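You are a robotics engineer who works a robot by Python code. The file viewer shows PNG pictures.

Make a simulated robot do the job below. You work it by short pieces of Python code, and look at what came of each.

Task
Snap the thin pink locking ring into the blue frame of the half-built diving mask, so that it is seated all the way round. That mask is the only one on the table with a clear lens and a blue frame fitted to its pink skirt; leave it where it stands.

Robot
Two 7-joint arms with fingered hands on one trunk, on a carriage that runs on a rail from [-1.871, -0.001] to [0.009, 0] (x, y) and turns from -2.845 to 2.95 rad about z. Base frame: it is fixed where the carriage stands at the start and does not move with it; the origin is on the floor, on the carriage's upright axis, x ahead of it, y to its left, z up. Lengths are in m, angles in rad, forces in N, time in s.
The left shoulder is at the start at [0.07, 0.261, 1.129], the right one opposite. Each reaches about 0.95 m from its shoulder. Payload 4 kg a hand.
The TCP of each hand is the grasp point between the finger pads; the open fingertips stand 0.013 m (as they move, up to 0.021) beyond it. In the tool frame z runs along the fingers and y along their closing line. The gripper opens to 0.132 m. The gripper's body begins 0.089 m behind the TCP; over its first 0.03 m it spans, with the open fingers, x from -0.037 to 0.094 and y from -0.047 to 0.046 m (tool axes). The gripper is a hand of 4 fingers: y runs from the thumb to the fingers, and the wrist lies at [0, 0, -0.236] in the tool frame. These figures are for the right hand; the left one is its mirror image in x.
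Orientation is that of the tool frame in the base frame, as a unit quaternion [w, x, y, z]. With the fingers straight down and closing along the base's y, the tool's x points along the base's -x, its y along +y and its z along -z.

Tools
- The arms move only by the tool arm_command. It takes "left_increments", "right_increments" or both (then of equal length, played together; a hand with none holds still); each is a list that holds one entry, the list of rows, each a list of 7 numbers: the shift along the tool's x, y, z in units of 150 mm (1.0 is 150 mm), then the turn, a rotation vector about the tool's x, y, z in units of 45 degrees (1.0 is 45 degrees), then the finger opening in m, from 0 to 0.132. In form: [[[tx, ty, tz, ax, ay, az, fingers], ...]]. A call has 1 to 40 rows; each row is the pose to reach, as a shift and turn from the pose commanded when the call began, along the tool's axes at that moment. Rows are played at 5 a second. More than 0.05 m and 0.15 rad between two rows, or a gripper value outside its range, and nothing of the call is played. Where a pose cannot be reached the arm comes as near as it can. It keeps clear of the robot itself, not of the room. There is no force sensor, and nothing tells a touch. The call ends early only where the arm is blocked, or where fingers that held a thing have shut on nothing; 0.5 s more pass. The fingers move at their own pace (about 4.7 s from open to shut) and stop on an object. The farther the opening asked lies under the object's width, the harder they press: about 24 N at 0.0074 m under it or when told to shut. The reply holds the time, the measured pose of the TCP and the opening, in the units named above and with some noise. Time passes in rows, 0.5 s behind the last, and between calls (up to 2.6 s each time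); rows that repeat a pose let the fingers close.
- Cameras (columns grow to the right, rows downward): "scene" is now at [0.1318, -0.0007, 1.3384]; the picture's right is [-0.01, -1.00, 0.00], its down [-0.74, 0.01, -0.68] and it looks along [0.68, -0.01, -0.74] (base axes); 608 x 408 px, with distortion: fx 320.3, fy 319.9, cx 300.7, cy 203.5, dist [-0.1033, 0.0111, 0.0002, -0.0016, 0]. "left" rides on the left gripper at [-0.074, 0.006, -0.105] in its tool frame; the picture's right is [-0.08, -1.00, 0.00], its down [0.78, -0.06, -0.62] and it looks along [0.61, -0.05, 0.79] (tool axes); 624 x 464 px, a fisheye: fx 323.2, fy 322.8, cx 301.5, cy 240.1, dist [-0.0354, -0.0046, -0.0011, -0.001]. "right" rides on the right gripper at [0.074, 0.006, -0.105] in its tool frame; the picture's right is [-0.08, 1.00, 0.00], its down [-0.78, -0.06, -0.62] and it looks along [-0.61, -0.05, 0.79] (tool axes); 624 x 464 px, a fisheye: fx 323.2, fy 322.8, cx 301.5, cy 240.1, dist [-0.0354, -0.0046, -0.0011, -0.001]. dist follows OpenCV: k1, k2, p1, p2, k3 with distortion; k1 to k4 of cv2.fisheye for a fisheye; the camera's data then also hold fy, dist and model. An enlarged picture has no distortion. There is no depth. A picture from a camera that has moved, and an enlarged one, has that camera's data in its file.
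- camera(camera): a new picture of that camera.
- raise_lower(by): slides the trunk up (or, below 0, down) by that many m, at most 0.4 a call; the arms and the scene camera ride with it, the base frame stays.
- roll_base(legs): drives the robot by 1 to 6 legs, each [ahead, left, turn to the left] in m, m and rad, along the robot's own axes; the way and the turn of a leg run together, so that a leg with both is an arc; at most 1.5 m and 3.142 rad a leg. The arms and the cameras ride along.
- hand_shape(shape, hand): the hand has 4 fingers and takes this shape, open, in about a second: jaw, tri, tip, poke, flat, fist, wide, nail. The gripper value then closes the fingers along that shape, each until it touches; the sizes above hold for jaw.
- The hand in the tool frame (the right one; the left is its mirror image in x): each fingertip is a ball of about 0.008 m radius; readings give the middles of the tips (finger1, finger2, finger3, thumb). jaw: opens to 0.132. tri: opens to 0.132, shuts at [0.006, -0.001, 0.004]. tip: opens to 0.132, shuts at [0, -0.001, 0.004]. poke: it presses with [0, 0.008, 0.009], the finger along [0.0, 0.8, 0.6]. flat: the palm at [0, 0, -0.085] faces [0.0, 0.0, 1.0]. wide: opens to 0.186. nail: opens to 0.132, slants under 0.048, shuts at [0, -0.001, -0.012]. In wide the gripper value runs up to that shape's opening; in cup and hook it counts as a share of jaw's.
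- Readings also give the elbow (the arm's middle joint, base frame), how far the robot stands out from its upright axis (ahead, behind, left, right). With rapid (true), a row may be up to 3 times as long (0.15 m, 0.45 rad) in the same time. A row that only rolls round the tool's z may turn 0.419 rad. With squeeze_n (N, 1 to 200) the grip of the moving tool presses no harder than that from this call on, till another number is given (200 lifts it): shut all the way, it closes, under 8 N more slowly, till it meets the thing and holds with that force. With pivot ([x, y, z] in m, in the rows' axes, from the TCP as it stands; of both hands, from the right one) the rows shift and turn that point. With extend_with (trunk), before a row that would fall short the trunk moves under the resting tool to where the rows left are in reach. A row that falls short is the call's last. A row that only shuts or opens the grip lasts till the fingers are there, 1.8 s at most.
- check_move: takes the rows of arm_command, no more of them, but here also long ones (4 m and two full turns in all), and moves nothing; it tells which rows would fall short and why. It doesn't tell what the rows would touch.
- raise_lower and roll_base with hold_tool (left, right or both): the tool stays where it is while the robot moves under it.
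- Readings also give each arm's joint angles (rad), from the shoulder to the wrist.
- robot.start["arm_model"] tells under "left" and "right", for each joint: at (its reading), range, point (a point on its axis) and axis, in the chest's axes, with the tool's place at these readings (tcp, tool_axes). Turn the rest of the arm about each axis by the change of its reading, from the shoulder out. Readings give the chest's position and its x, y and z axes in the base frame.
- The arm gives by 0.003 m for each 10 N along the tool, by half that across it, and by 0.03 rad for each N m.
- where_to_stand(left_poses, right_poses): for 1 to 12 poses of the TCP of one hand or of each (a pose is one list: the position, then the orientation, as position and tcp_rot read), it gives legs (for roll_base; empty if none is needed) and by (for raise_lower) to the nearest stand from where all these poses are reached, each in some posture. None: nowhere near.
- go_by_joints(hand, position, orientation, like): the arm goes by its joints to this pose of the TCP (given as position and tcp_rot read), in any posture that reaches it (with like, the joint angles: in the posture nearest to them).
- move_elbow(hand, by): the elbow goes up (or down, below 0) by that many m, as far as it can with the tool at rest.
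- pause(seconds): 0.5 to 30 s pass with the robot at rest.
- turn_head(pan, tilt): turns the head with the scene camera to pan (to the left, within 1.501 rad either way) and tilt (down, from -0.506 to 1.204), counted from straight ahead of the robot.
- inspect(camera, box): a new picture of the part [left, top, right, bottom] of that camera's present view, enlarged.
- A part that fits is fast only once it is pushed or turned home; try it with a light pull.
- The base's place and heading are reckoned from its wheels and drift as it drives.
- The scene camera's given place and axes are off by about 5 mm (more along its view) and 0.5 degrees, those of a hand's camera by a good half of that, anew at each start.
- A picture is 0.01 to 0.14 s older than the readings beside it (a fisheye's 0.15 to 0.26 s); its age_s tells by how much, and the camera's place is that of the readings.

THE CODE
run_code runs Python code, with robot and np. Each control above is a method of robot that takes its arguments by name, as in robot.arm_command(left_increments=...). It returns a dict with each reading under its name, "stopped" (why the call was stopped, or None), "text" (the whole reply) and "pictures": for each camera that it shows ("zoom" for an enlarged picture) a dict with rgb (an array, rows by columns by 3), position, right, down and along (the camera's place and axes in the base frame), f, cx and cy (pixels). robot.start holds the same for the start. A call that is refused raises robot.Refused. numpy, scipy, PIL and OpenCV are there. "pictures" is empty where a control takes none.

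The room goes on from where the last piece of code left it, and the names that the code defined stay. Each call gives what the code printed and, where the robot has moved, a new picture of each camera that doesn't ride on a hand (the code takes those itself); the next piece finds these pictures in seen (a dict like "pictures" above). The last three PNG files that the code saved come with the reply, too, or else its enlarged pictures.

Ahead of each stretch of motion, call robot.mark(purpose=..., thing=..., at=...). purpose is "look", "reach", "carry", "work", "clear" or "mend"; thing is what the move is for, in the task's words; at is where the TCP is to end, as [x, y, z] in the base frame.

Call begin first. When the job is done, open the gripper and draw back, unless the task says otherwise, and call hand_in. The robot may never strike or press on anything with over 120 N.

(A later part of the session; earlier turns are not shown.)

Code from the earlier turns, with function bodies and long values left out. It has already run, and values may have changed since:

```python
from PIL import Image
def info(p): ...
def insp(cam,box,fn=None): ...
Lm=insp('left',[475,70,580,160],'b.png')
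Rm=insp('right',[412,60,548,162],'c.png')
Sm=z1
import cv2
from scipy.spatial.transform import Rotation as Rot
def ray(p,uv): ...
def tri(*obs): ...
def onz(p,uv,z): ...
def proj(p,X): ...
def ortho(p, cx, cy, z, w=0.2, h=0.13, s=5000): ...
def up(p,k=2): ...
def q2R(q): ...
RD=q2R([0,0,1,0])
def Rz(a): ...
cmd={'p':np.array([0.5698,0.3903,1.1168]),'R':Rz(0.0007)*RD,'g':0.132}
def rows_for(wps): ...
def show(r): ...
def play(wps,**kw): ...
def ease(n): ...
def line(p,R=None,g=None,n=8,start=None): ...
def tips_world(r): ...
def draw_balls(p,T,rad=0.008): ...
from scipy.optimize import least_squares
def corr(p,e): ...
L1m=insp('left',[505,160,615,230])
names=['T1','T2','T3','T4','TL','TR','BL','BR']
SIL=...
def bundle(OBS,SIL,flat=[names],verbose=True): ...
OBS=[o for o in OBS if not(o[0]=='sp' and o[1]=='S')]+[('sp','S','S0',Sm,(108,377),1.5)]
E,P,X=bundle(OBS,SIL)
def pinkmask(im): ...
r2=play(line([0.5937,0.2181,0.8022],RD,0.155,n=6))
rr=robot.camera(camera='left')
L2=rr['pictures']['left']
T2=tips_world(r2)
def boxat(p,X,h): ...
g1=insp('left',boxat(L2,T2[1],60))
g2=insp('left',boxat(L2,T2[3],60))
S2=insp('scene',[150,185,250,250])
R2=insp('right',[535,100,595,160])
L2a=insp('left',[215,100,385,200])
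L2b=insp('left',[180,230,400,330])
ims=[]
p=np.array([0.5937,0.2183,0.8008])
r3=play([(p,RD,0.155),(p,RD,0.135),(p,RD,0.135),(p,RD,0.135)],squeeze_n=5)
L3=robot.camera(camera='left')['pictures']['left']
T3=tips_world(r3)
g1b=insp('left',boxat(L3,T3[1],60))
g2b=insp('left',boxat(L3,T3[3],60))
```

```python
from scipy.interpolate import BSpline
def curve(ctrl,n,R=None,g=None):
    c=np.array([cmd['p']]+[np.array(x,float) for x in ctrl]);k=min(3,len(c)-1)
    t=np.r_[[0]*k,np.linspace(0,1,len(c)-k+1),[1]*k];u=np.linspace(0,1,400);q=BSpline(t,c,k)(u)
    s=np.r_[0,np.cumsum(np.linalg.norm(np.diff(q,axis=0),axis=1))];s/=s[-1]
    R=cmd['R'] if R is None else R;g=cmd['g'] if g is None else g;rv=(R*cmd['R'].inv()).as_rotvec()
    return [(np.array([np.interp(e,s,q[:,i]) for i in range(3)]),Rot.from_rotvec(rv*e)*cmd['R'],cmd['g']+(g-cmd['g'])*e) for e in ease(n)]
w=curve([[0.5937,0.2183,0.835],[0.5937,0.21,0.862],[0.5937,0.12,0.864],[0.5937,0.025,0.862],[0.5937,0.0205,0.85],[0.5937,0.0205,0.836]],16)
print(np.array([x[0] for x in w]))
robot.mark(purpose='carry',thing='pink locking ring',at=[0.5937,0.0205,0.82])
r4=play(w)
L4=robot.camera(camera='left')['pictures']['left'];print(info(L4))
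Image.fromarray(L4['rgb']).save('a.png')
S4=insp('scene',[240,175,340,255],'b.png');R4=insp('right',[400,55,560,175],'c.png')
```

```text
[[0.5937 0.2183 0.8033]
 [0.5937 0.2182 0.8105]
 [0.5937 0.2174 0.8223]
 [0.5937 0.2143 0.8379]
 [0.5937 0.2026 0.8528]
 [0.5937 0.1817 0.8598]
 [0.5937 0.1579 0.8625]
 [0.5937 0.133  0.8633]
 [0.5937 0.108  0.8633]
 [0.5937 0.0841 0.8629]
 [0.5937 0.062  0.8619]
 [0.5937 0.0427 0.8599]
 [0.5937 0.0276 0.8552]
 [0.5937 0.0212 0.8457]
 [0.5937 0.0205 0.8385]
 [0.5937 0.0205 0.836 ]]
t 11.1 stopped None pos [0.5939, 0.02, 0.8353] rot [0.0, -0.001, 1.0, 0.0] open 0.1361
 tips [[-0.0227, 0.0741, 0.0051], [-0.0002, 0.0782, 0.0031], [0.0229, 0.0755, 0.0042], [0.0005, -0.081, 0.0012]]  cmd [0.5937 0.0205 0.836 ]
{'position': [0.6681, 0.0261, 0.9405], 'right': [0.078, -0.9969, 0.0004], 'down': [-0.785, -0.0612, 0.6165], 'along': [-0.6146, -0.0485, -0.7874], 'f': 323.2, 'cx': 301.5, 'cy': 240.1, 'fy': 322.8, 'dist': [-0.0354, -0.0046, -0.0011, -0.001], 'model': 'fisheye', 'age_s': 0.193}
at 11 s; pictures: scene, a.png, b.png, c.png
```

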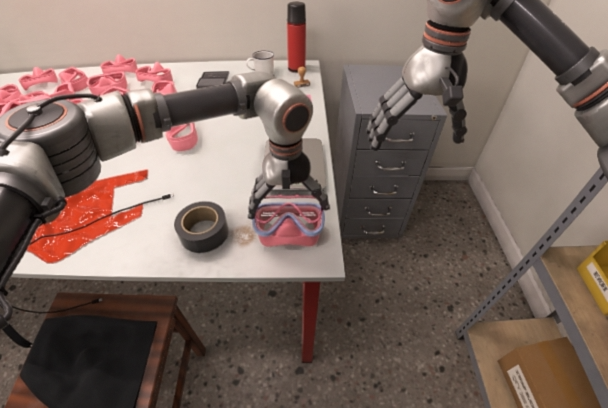

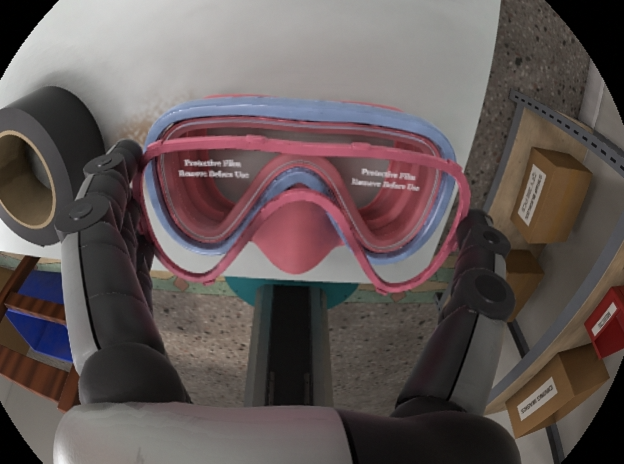

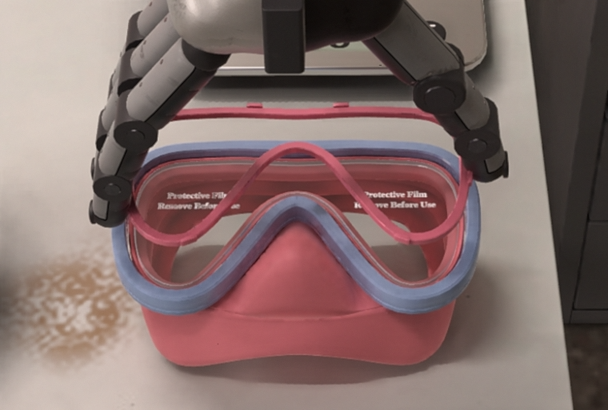

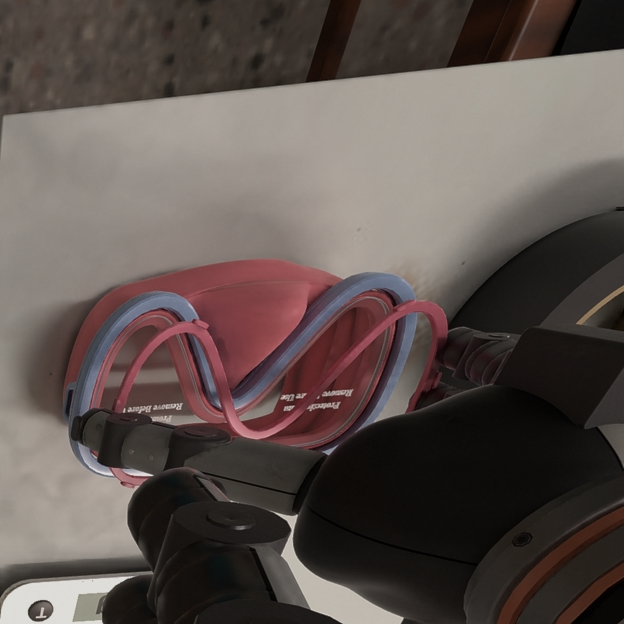

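```python
A4=insp('left',[125,95,315,295]);B4=insp('left',[290,100,485,305])
Image.fromarray(np.hstack([up(A4,1.5),up(B4,1.5)])).save('a.png')
S4b=insp('scene',[248,188,330,244]);R4b=insp('right',[420,65,550,160])
Image.fromarray(up(S4b,2)).save('b.png');Image.fromarray(up(R4b,2)).save('c.png')
print(info(S4b),info(R4b))
```

```text
{'position': [0.1318, -0.0008, 1.337], 'right': [-0.0086, -1.0, 0.0], 'down': [-0.7354, 0.0063, -0.6776], 'along': [0.6776, -0.0058, -0.7354], 'f': 2328.5, 'cx': 389.0, 'cy': 113.2, 'age_s': 0.071} {'position': [0.4972, -0.1954, 1.1425], 'right': [0.0764, 0.9971, 0.002], 'down': [0.7837, -0.0614, 0.6181], 'along': [0.6164, -0.0457, -0.7861], 'f': 758.2, 'cx': -300.3, 'cy': 739.5, 'age_s': 0.181}
at 11 s; pictures: a.png, b.png, c.png
```

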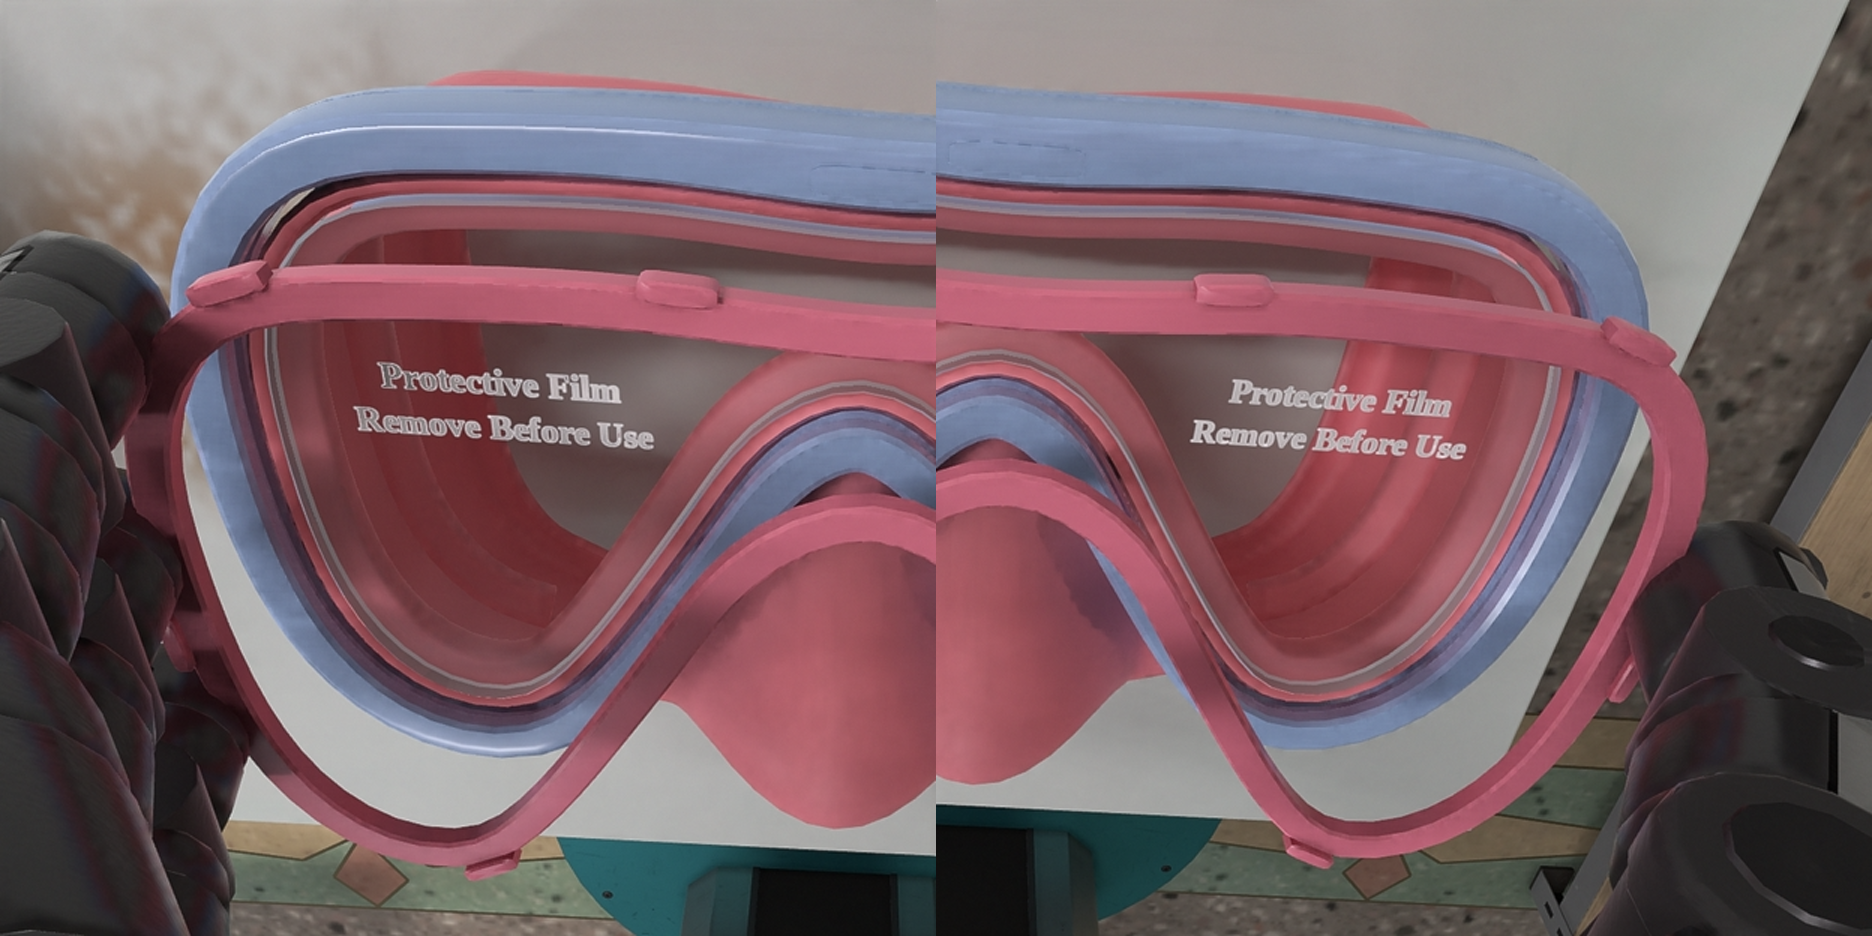

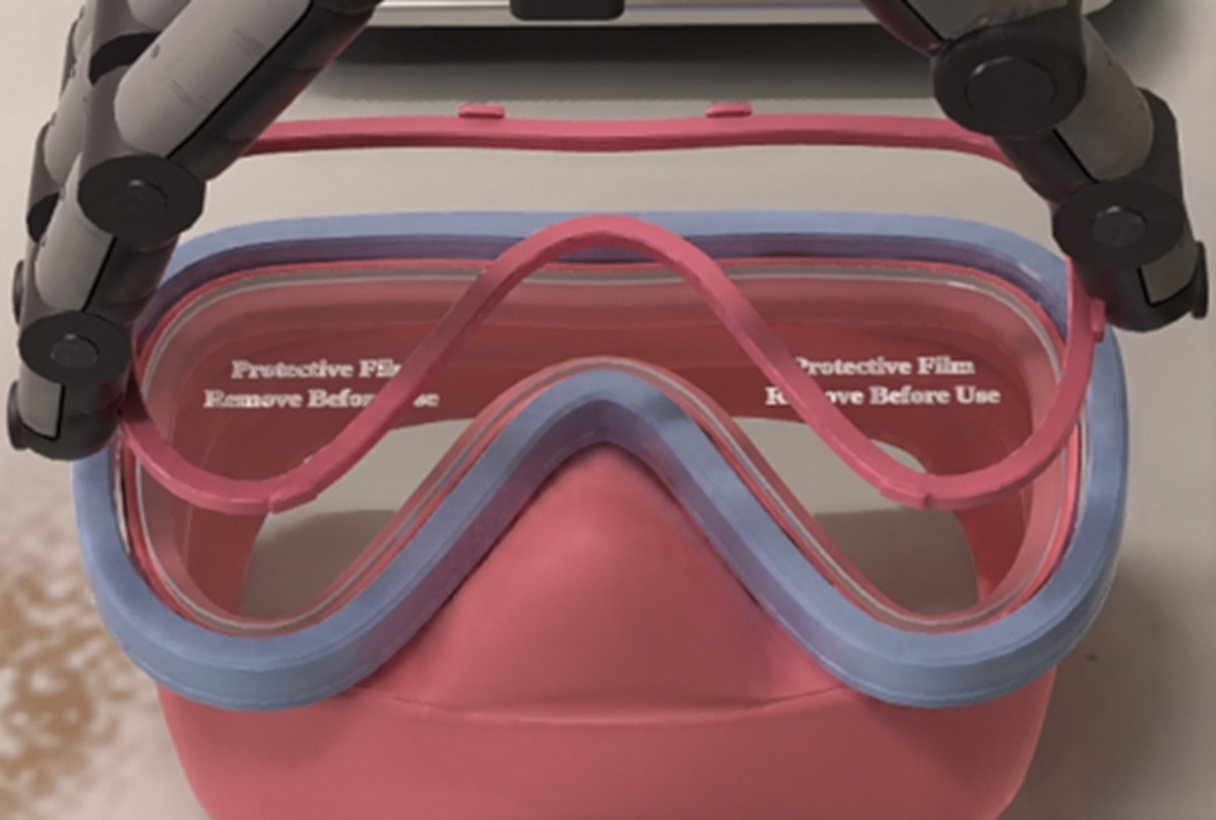

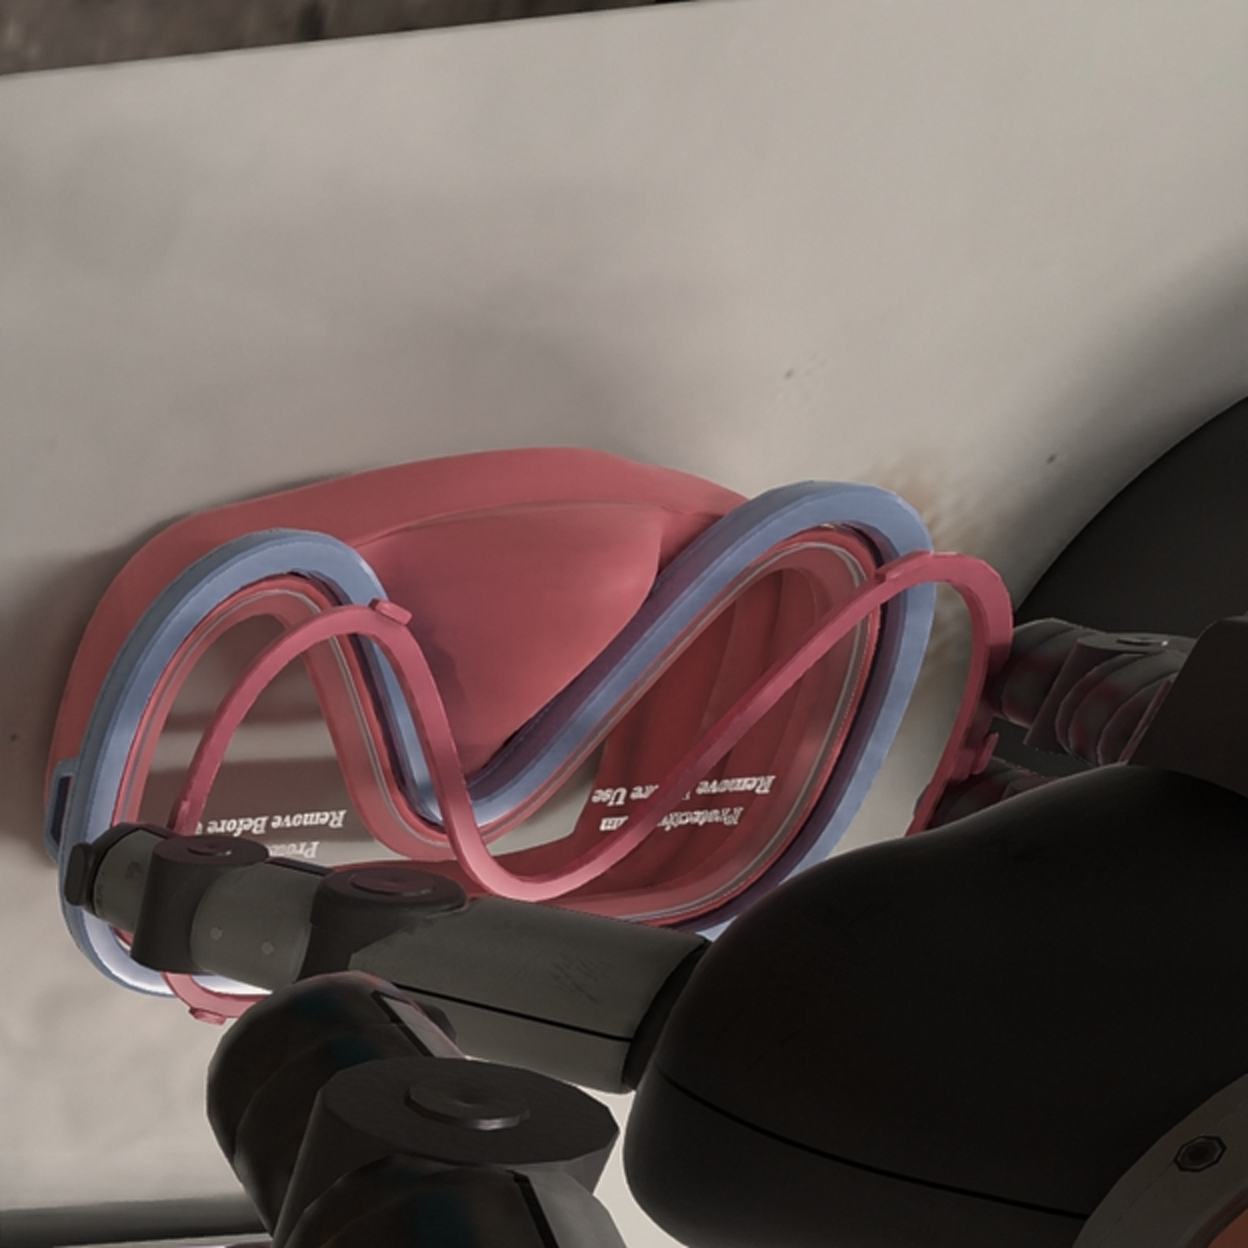

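```python
a4=lambda u,v:((u+.5)/1.5-.5,(v+.5)/1.5-.5); b4=lambda u,v:a4(u-936,v); h2=lambda u,v:((u+.5)/2-.5,(v+.5)/2-.5)
OBS2=OBS+[('T1','L','L2',g1,(529,77),2.5),('TL','L','L2',g1,(490,360),2.5),('T4','L','L2',g2,(132,22),2.5),('TR','L','L2',g2,(130,328),2.5),
('T2','L','L2',L2a,(127,906-624),2.5),('T3','L','L2',L2a,(494,932-624),2.5),('BL','L','L2',L2b,(699-624,939-624),1.5),('BR','L','L2',L2b,(1172-624,960-624),1.5),
('x1','L','L4',A4,a4(359,419),1.5),('x2','L','L4',A4,a4(652,438),1.5),('x3','L','L4',B4,b4(1194,432),1.5),('x4','L','L4',B4,b4(1465,449),1.5),
('x1','S','S4',S4b,h2(206,399),1),('x2','S','S4',S4b,h2(438,398),1),('x3','S','S4',S4b,h2(768,396),1),('x4','S','S4',S4b,h2(999,395),1),
('x1','R','R4',R4b,h2(773,784),1),('x2','R','R4',R4b,h2(592,795),1),('x3','R','R4',R4b,h2(344,818),1),('sp','R','R4',R4b,h2(789,373),1.5)]
E,P,X=bundle(OBS2,SIL)
C0=np.mean([X[n] for n in names],0); M={n:X[n]-C0 for n in names}
def fitring(obs,init):
    def res(x):
        return np.concatenate([(proj(p,x[:3]+Rot.from_rotvec(x[3:]).apply(M[n]))[0]-uv)/s for n,p,uv,s in obs])
    s=least_squares(res,np.r_[init,0,0,0],x_scale=0.001);print('ring',s.x,'cost',2*s.cost,len(s.fun),'sd',np.sqrt(np.diag(np.linalg.inv(s.jac.T@s.jac))));return s.x
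cA4,cB4=corr(A4,E['L']+P['L4']),corr(B4,E['L']+P['L4']);cS4=corr(S4b,E['S']+P['S4']);cR4=corr(R4b,E['R']+P['R4'])
oL=[('T1',cA4,a4(230,284),2),('T2',cA4,a4(678,289),2),('BL',cA4,a4(494,864),2),('T3',cB4,b4(1233,290),2),('T4',cB4,b4(1638,341),2),('BR',cB4,b4(1309,852),2)]
oS=[('T2',cS4,h2(481,112),1.5),('T3',cS4,h2(729,110),1.5),('TR',cS4,h2(1097,320),1.5),('BL',cS4,h2(293,497),1.5),('BR',cS4,h2(903,494),1.5),('BR',cR4,h2(391,611),1.5),('T4',cR4,h2(207,1016),1.5),('BL',cR4,h2(903,567),2)]
print('C0',C0)
xl=fitring(oL,[0.595,0.02,0.835]);xa=fitring(oL+oS,[0.595,0.02,0.835])
def ortho2(A,B,cx,cy,z):
    a=ortho(A,cx,cy,z,w=0.18,h=0.1,s=10000);b=ortho(B,cx,cy,z,w=0.18,h=0.1,s=10000);a[:,900:]=b[:,900:];return a
oF=ortho2(cA4,cB4,0.59,0.019,0.808);oR=ortho2(cA4,cB4,0.59,0.019,xa[2]-0.0005)
Image.fromarray(oF).save('a.png');Image.fromarray(oR).save('b.png')
```

```text
cost 70.36495443599584 143
S [ 0.0027 -0.0048 -0.0068  0.0011 -0.     -0.0015] [0.0026 0.0028 0.0018 0.0041 0.0038 0.0023]
L [ 0.0014  0.0032  0.0013 -0.0022 -0.0023  0.0034] [0.0005 0.0005 0.0005 0.0024 0.0019 0.0018]
R [-0.0004 -0.0039  0.0002  0.0047 -0.004  -0.0018] [0.0012 0.0013 0.0019 0.0033 0.0029 0.0025]
L0 [-0.0001  0.0001  0.0001 -0.0005 -0.0009  0.0005]
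L1 [-0.0002 -0.0001  0.0009  0.0001 -0.     -0.0011]
L2 [-0.     -0.0001 -0.0009  0.0004  0.0002  0.0002]
L4 [ 0.0002  0.0001 -0.0004 -0.0001  0.0003  0.    ]
R0 [-0.     -0.0001  0.      0.0004 -0.0004 -0.    ]
R4 [-0.     -0.0001  0.      0.0002 -0.0001 -0.0002]
S0 [ 0.      0.      0.     -0.0006  0.0002 -0.0003]
S1 [-0.     -0.0002 -0.0001  0.0013 -0.0005  0.0003]
S4 [ 0.      0.0001  0.0001 -0.0007  0.0003 -0.0001]
BL [0.55   0.2622 0.8003] [0.0006 0.0005 0.0007]
BR [0.5507 0.1755 0.8001] [0.0006 0.0005 0.0007]
T1 [0.6228 0.2771 0.8002] [0.0005 0.0006 0.0007]
T2 [0.6252 0.238  0.8003] [0.0005 0.0005 0.0007]
T3 [0.6252 0.2001 0.8003] [0.0005 0.0005 0.0007]
T4 [0.623  0.1611 0.8001] [0.0005 0.0006 0.0007]
TL [0.583  0.2923 0.8002] [0.0006 0.0006 0.0007]
TR [0.5833 0.1459 0.8002] [0.0006 0.0005 0.0007]
sp [0.5286 0.0912 0.748 ] [0.0007 0.0006 0.0009]
x1 [0.5945 0.0796 0.804 ] [0.0005 0.0005 0.0007]
x2 [0.5945 0.0443 0.8039] [0.0006 0.0006 0.0008]
x3 [ 0.5947 -0.0061  0.8039] [0.0006 0.0006 0.0008]
x4 [ 0.5946 -0.0414  0.8039] [0.0006 0.0007 0.0008]
[[ 0.0001  0.0002  0.0001 -0.    ]
 [-0.0004 -0.0004 -0.     -0.    ]
 [ 0.      0.0005  0.0003 -0.0004]
 [ 0.0006 -0.0002 -0.0002  0.0004]
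 [ 0.0002 -0.0005 -0.0001  0.0003]
 [-0.0003  0.0005 -0.0001  0.0004]]
C0 [0.5954 0.219  0.8002]
ring [ 0.5948  0.0183  0.8338 -0.0047 -0.0122  0.0019] cost 0.8123088900865199 12 sd [0.0002 0.0001 0.0003 0.0068 0.0062 0.0031]
ring [ 0.5952  0.0183  0.8344 -0.0002 -0.0146  0.0001] cost 20.01047163760696 28 sd [0.0001 0.0001 0.0002 0.004  0.0048 0.002 ]
at 11 s; pictures: a.png, b.png
```

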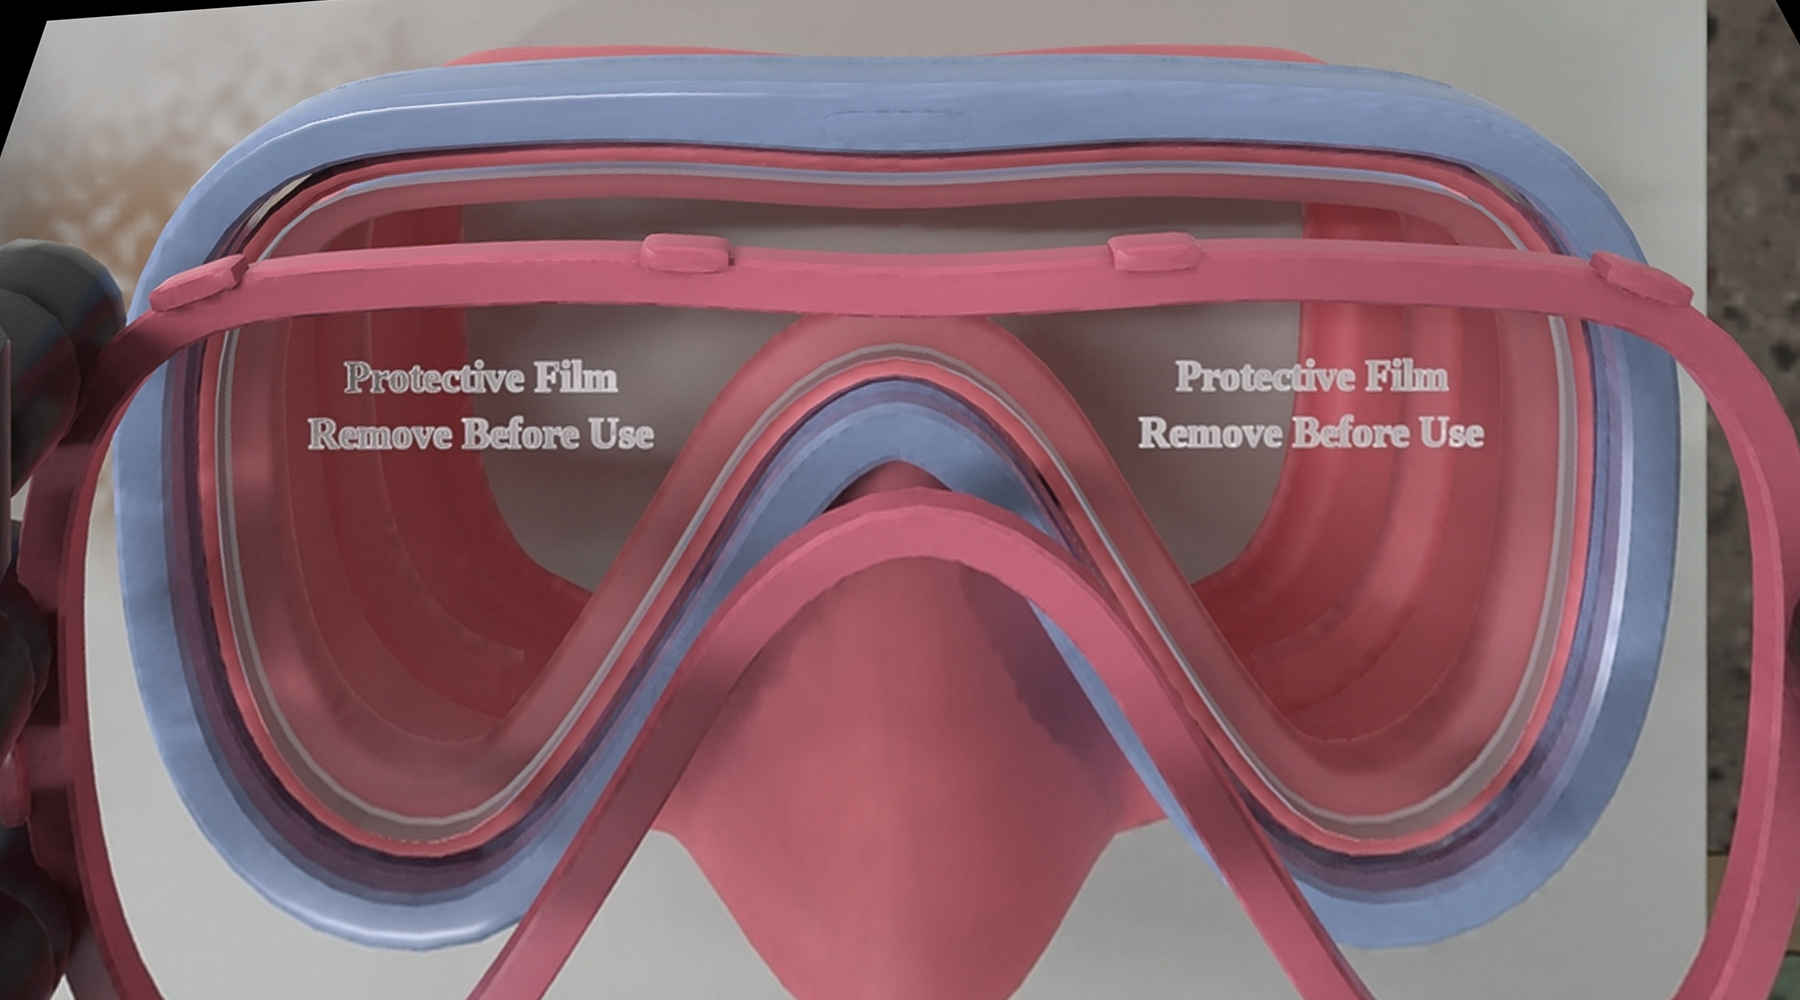

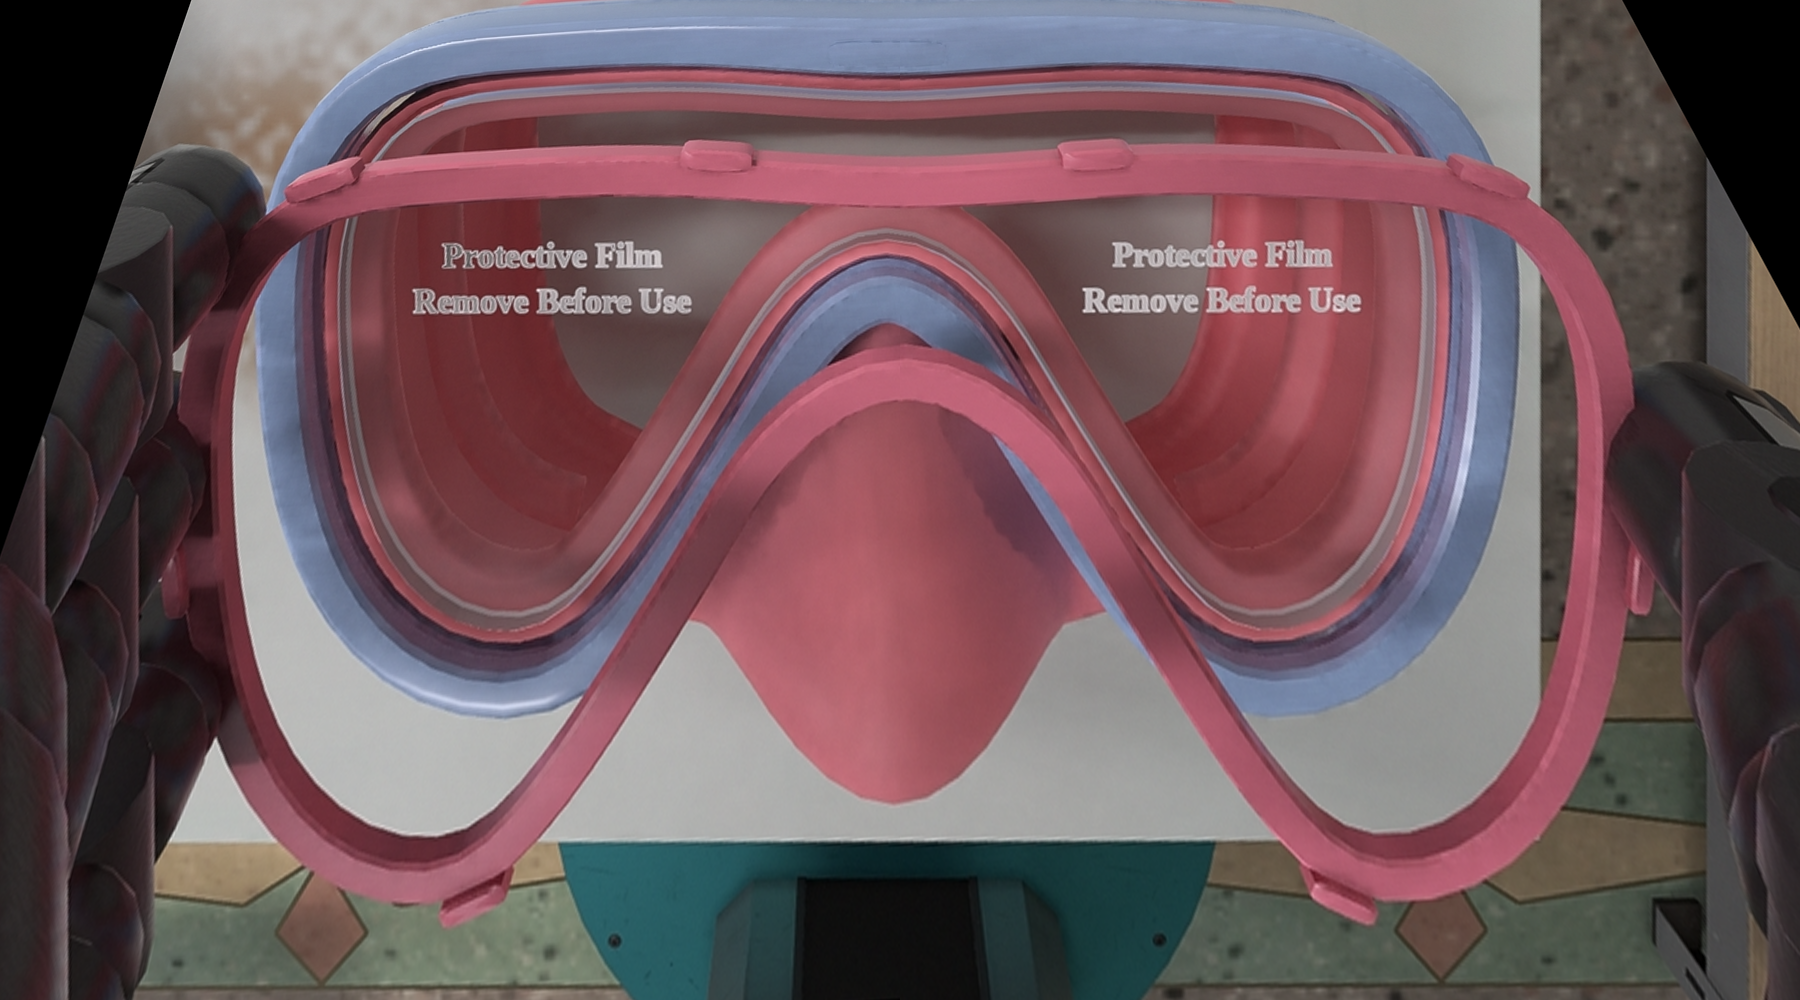

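```python
cL1m=corr(L1m,E['L']+P['L1']);cLm=corr(Lm,E['L']+P['L0']);cRm=corr(Rm,E['R']+P['R0']);cSm=corr(Sm,E['S']+P['S0'])
uv=proj(cA4,[0.59+(500-127)/1e4,0.019+(900-827)/1e4,0.808])[0]
print('logo edge',*tri((cA4,uv),(cL1m,(328,231)),(cLm,(284,292))))
robot.mark(purpose='carry',thing='pink locking ring',at=[0.594,0.0213,0.8205])
RP=Rot.from_rotvec([0,0.008,0])*RD
r5=play(line([0.594,0.0213,0.8205],RP,n=4))
L5=robot.camera(camera='left')['pictures']['left'];print(info(L5))
A5=insp('left',[125,95,315,295]);B5=insp('left',[290,100,485,305])
Image.fromarray(np.hstack([up(A5,1.5),up(B5,1.5)])).save('a.png')
S5=insp('scene',[248,188,330,244]);R5=insp('right',[420,65,550,160])
Image.fromarray(up(S5,2)).save('b.png');Image.fromarray(up(R5,2)).save('c.png')
```

```text
logo edge [0.6273 0.0264 0.807 ] [0.0003 0.     0.0003]
t 12.4 stopped None pos [0.5945, 0.0211, 0.8219] rot [-0.005, 0.0, 1.0, 0.0] open 0.1374
 tips [[-0.0227, 0.0741, 0.0051], [-0.0002, 0.0782, 0.0031], [0.0229, 0.0755, 0.0042], [-0.0002, -0.0809, 0.0002]]  cmd [0.594  0.0213 0.8205]
{'position': [0.6697, 0.0271, 0.9243], 'right': [0.0777, -0.997, -0.0003], 'down': [-0.7787, -0.0609, 0.6244], 'along': [-0.6225, -0.0483, -0.7811], 'f': 323.2, 'cx': 301.5, 'cy': 240.1, 'fy': 322.8, 'dist': [-0.0354, -0.0046, -0.0011, -0.001], 'model': 'fisheye', 'age_s': 0.193}
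at 12 s; pictures: scene, a.png, b.png, c.png
```

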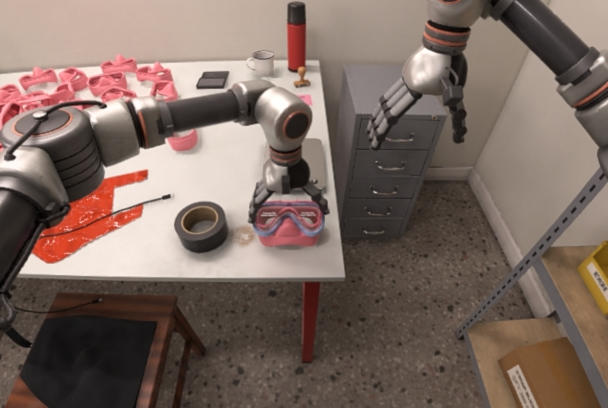

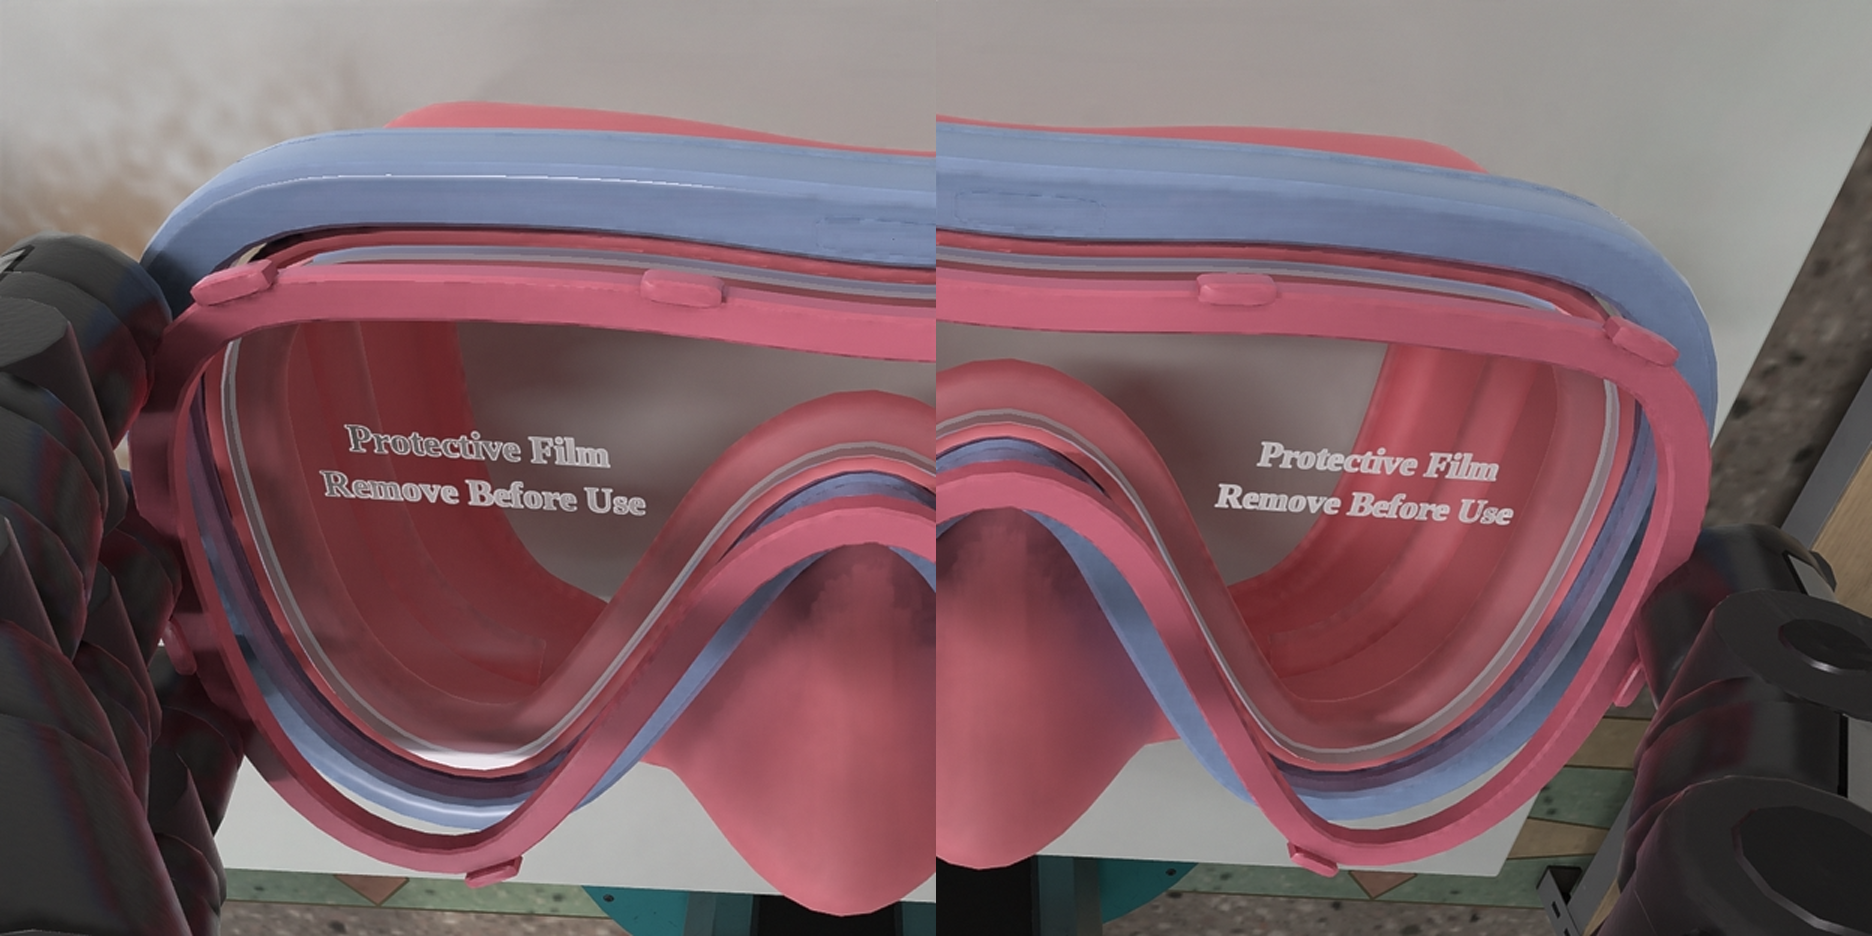

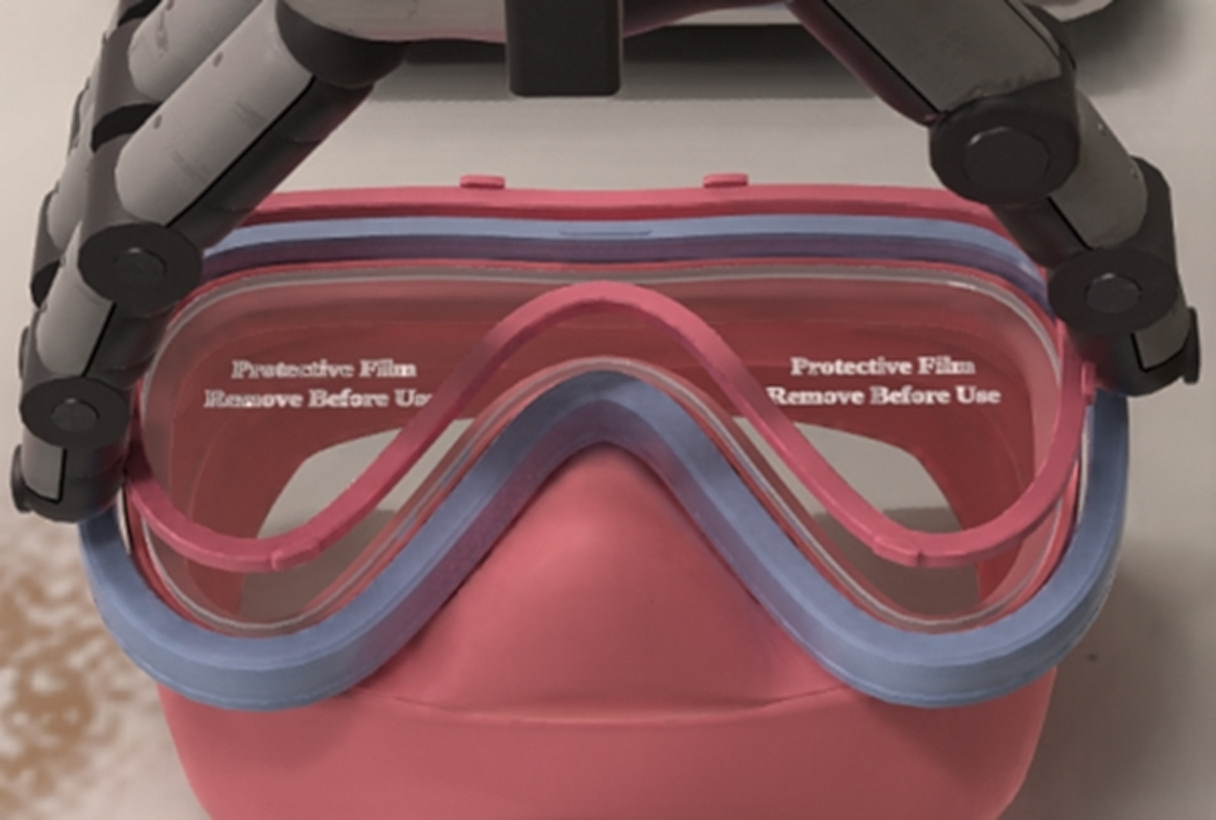

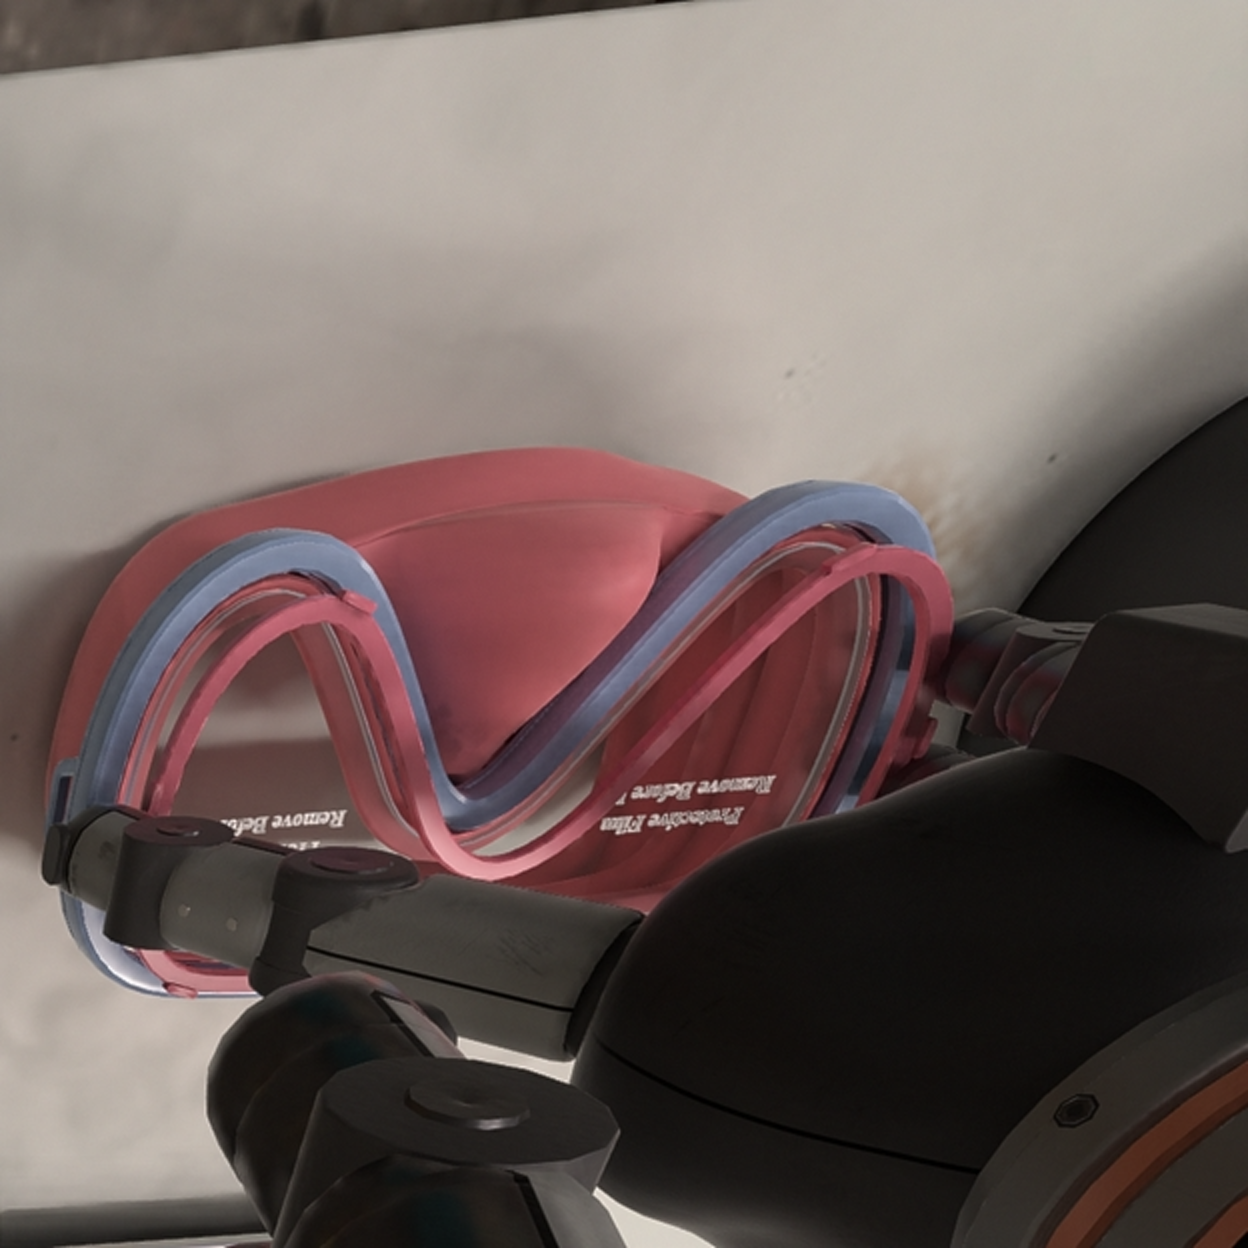

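```python
def fitpose(obs,c):
    def res(x):
        return np.concatenate([(proj(corr(p,E[c]+x),X[n])[0]-uv)/s for n,p,uv,s in obs]+[x/np.array([.0008]*3+[.0015]*3)])
    s=least_squares(res,np.zeros(6),x_scale=0.001);print('pose',c,s.x,2*s.cost);return s.x
PL5=fitpose([('x1',A5,a4(323,484),1),('x2',A5,a4(644,504),1),('x3',B5,b4(1219,497),1),('x4',B5,b4(1511,514),1)],'L')
PS5=fitpose([('x1',S5,h2(206,399),1),('x3',S5,h2(768,396),1),('x4',S5,h2(999,395),1)],'S')
cA5,cB5,cS5,cR5=corr(A5,E['L']+PL5),corr(B5,E['L']+PL5),corr(S5,E['S']+PS5),corr(R5,E['R']+P['R4'])
oL=[('T1',cA5,a4(234,284),2),('T2',cA5,a4(682,289),2),('BL',cA5,a4(494,871),2),('T3',cB5,b4(1237,290),2),('T4',cB5,b4(1641,342),2),('BR',cB5,b4(1313,860),2)]
oS=[('T2',cS5,h2(483,182),1.5),('T3',cS5,h2(725,180),1.5),('TR',cS5,h2(1088,384),1.5),('BL',cS5,h2(295,555),1.5),('BR',cS5,h2(897,551),1.5),('BR',cR5,h2(358,602),1.5),('T4',cR5,h2(180,991),1.5),('BL',cR5,h2(852,559),2)]
xl=fitring(oL,[0.595,0.02,0.82]);xa=fitring(oL+oS,[0.595,0.02,0.82])
oF5=ortho2(cA5,cB5,0.59,0.019,0.807);oR5=ortho2(cA5,cB5,0.59,0.019,xa[2]-0.0005)
oF4=ortho2(cA4,cB4,0.59,0.019,0.807)
Image.fromarray(oF5).save('a.png');Image.fromarray(oR5).save('b.png');Image.fromarray((oF4*0.5+oR5*0.5).astype(np.uint8)).save('c.png')
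```

```text
pose L [ 0.0003  0.0003 -0.0006 -0.0001  0.0003  0.0001] 2.283268649072035
pose S [ 0.0001  0.0002  0.0001 -0.0005  0.0003  0.    ] 0.5763549581349263
ring [ 0.5953  0.019   0.8191 -0.0053  0.0156  0.0007] cost 1.0606762018930271 12 sd [0.0002 0.0001 0.0003 0.0068 0.0062 0.0032]
ring [ 0.5957  0.019   0.8196 -0.0008  0.0167 -0.0012] cost 14.382837087201487 28 sd [0.0001 0.0001 0.0002 0.0041 0.0049 0.002 ]
at 12 s; pictures: a.png, b.png, c.png
```

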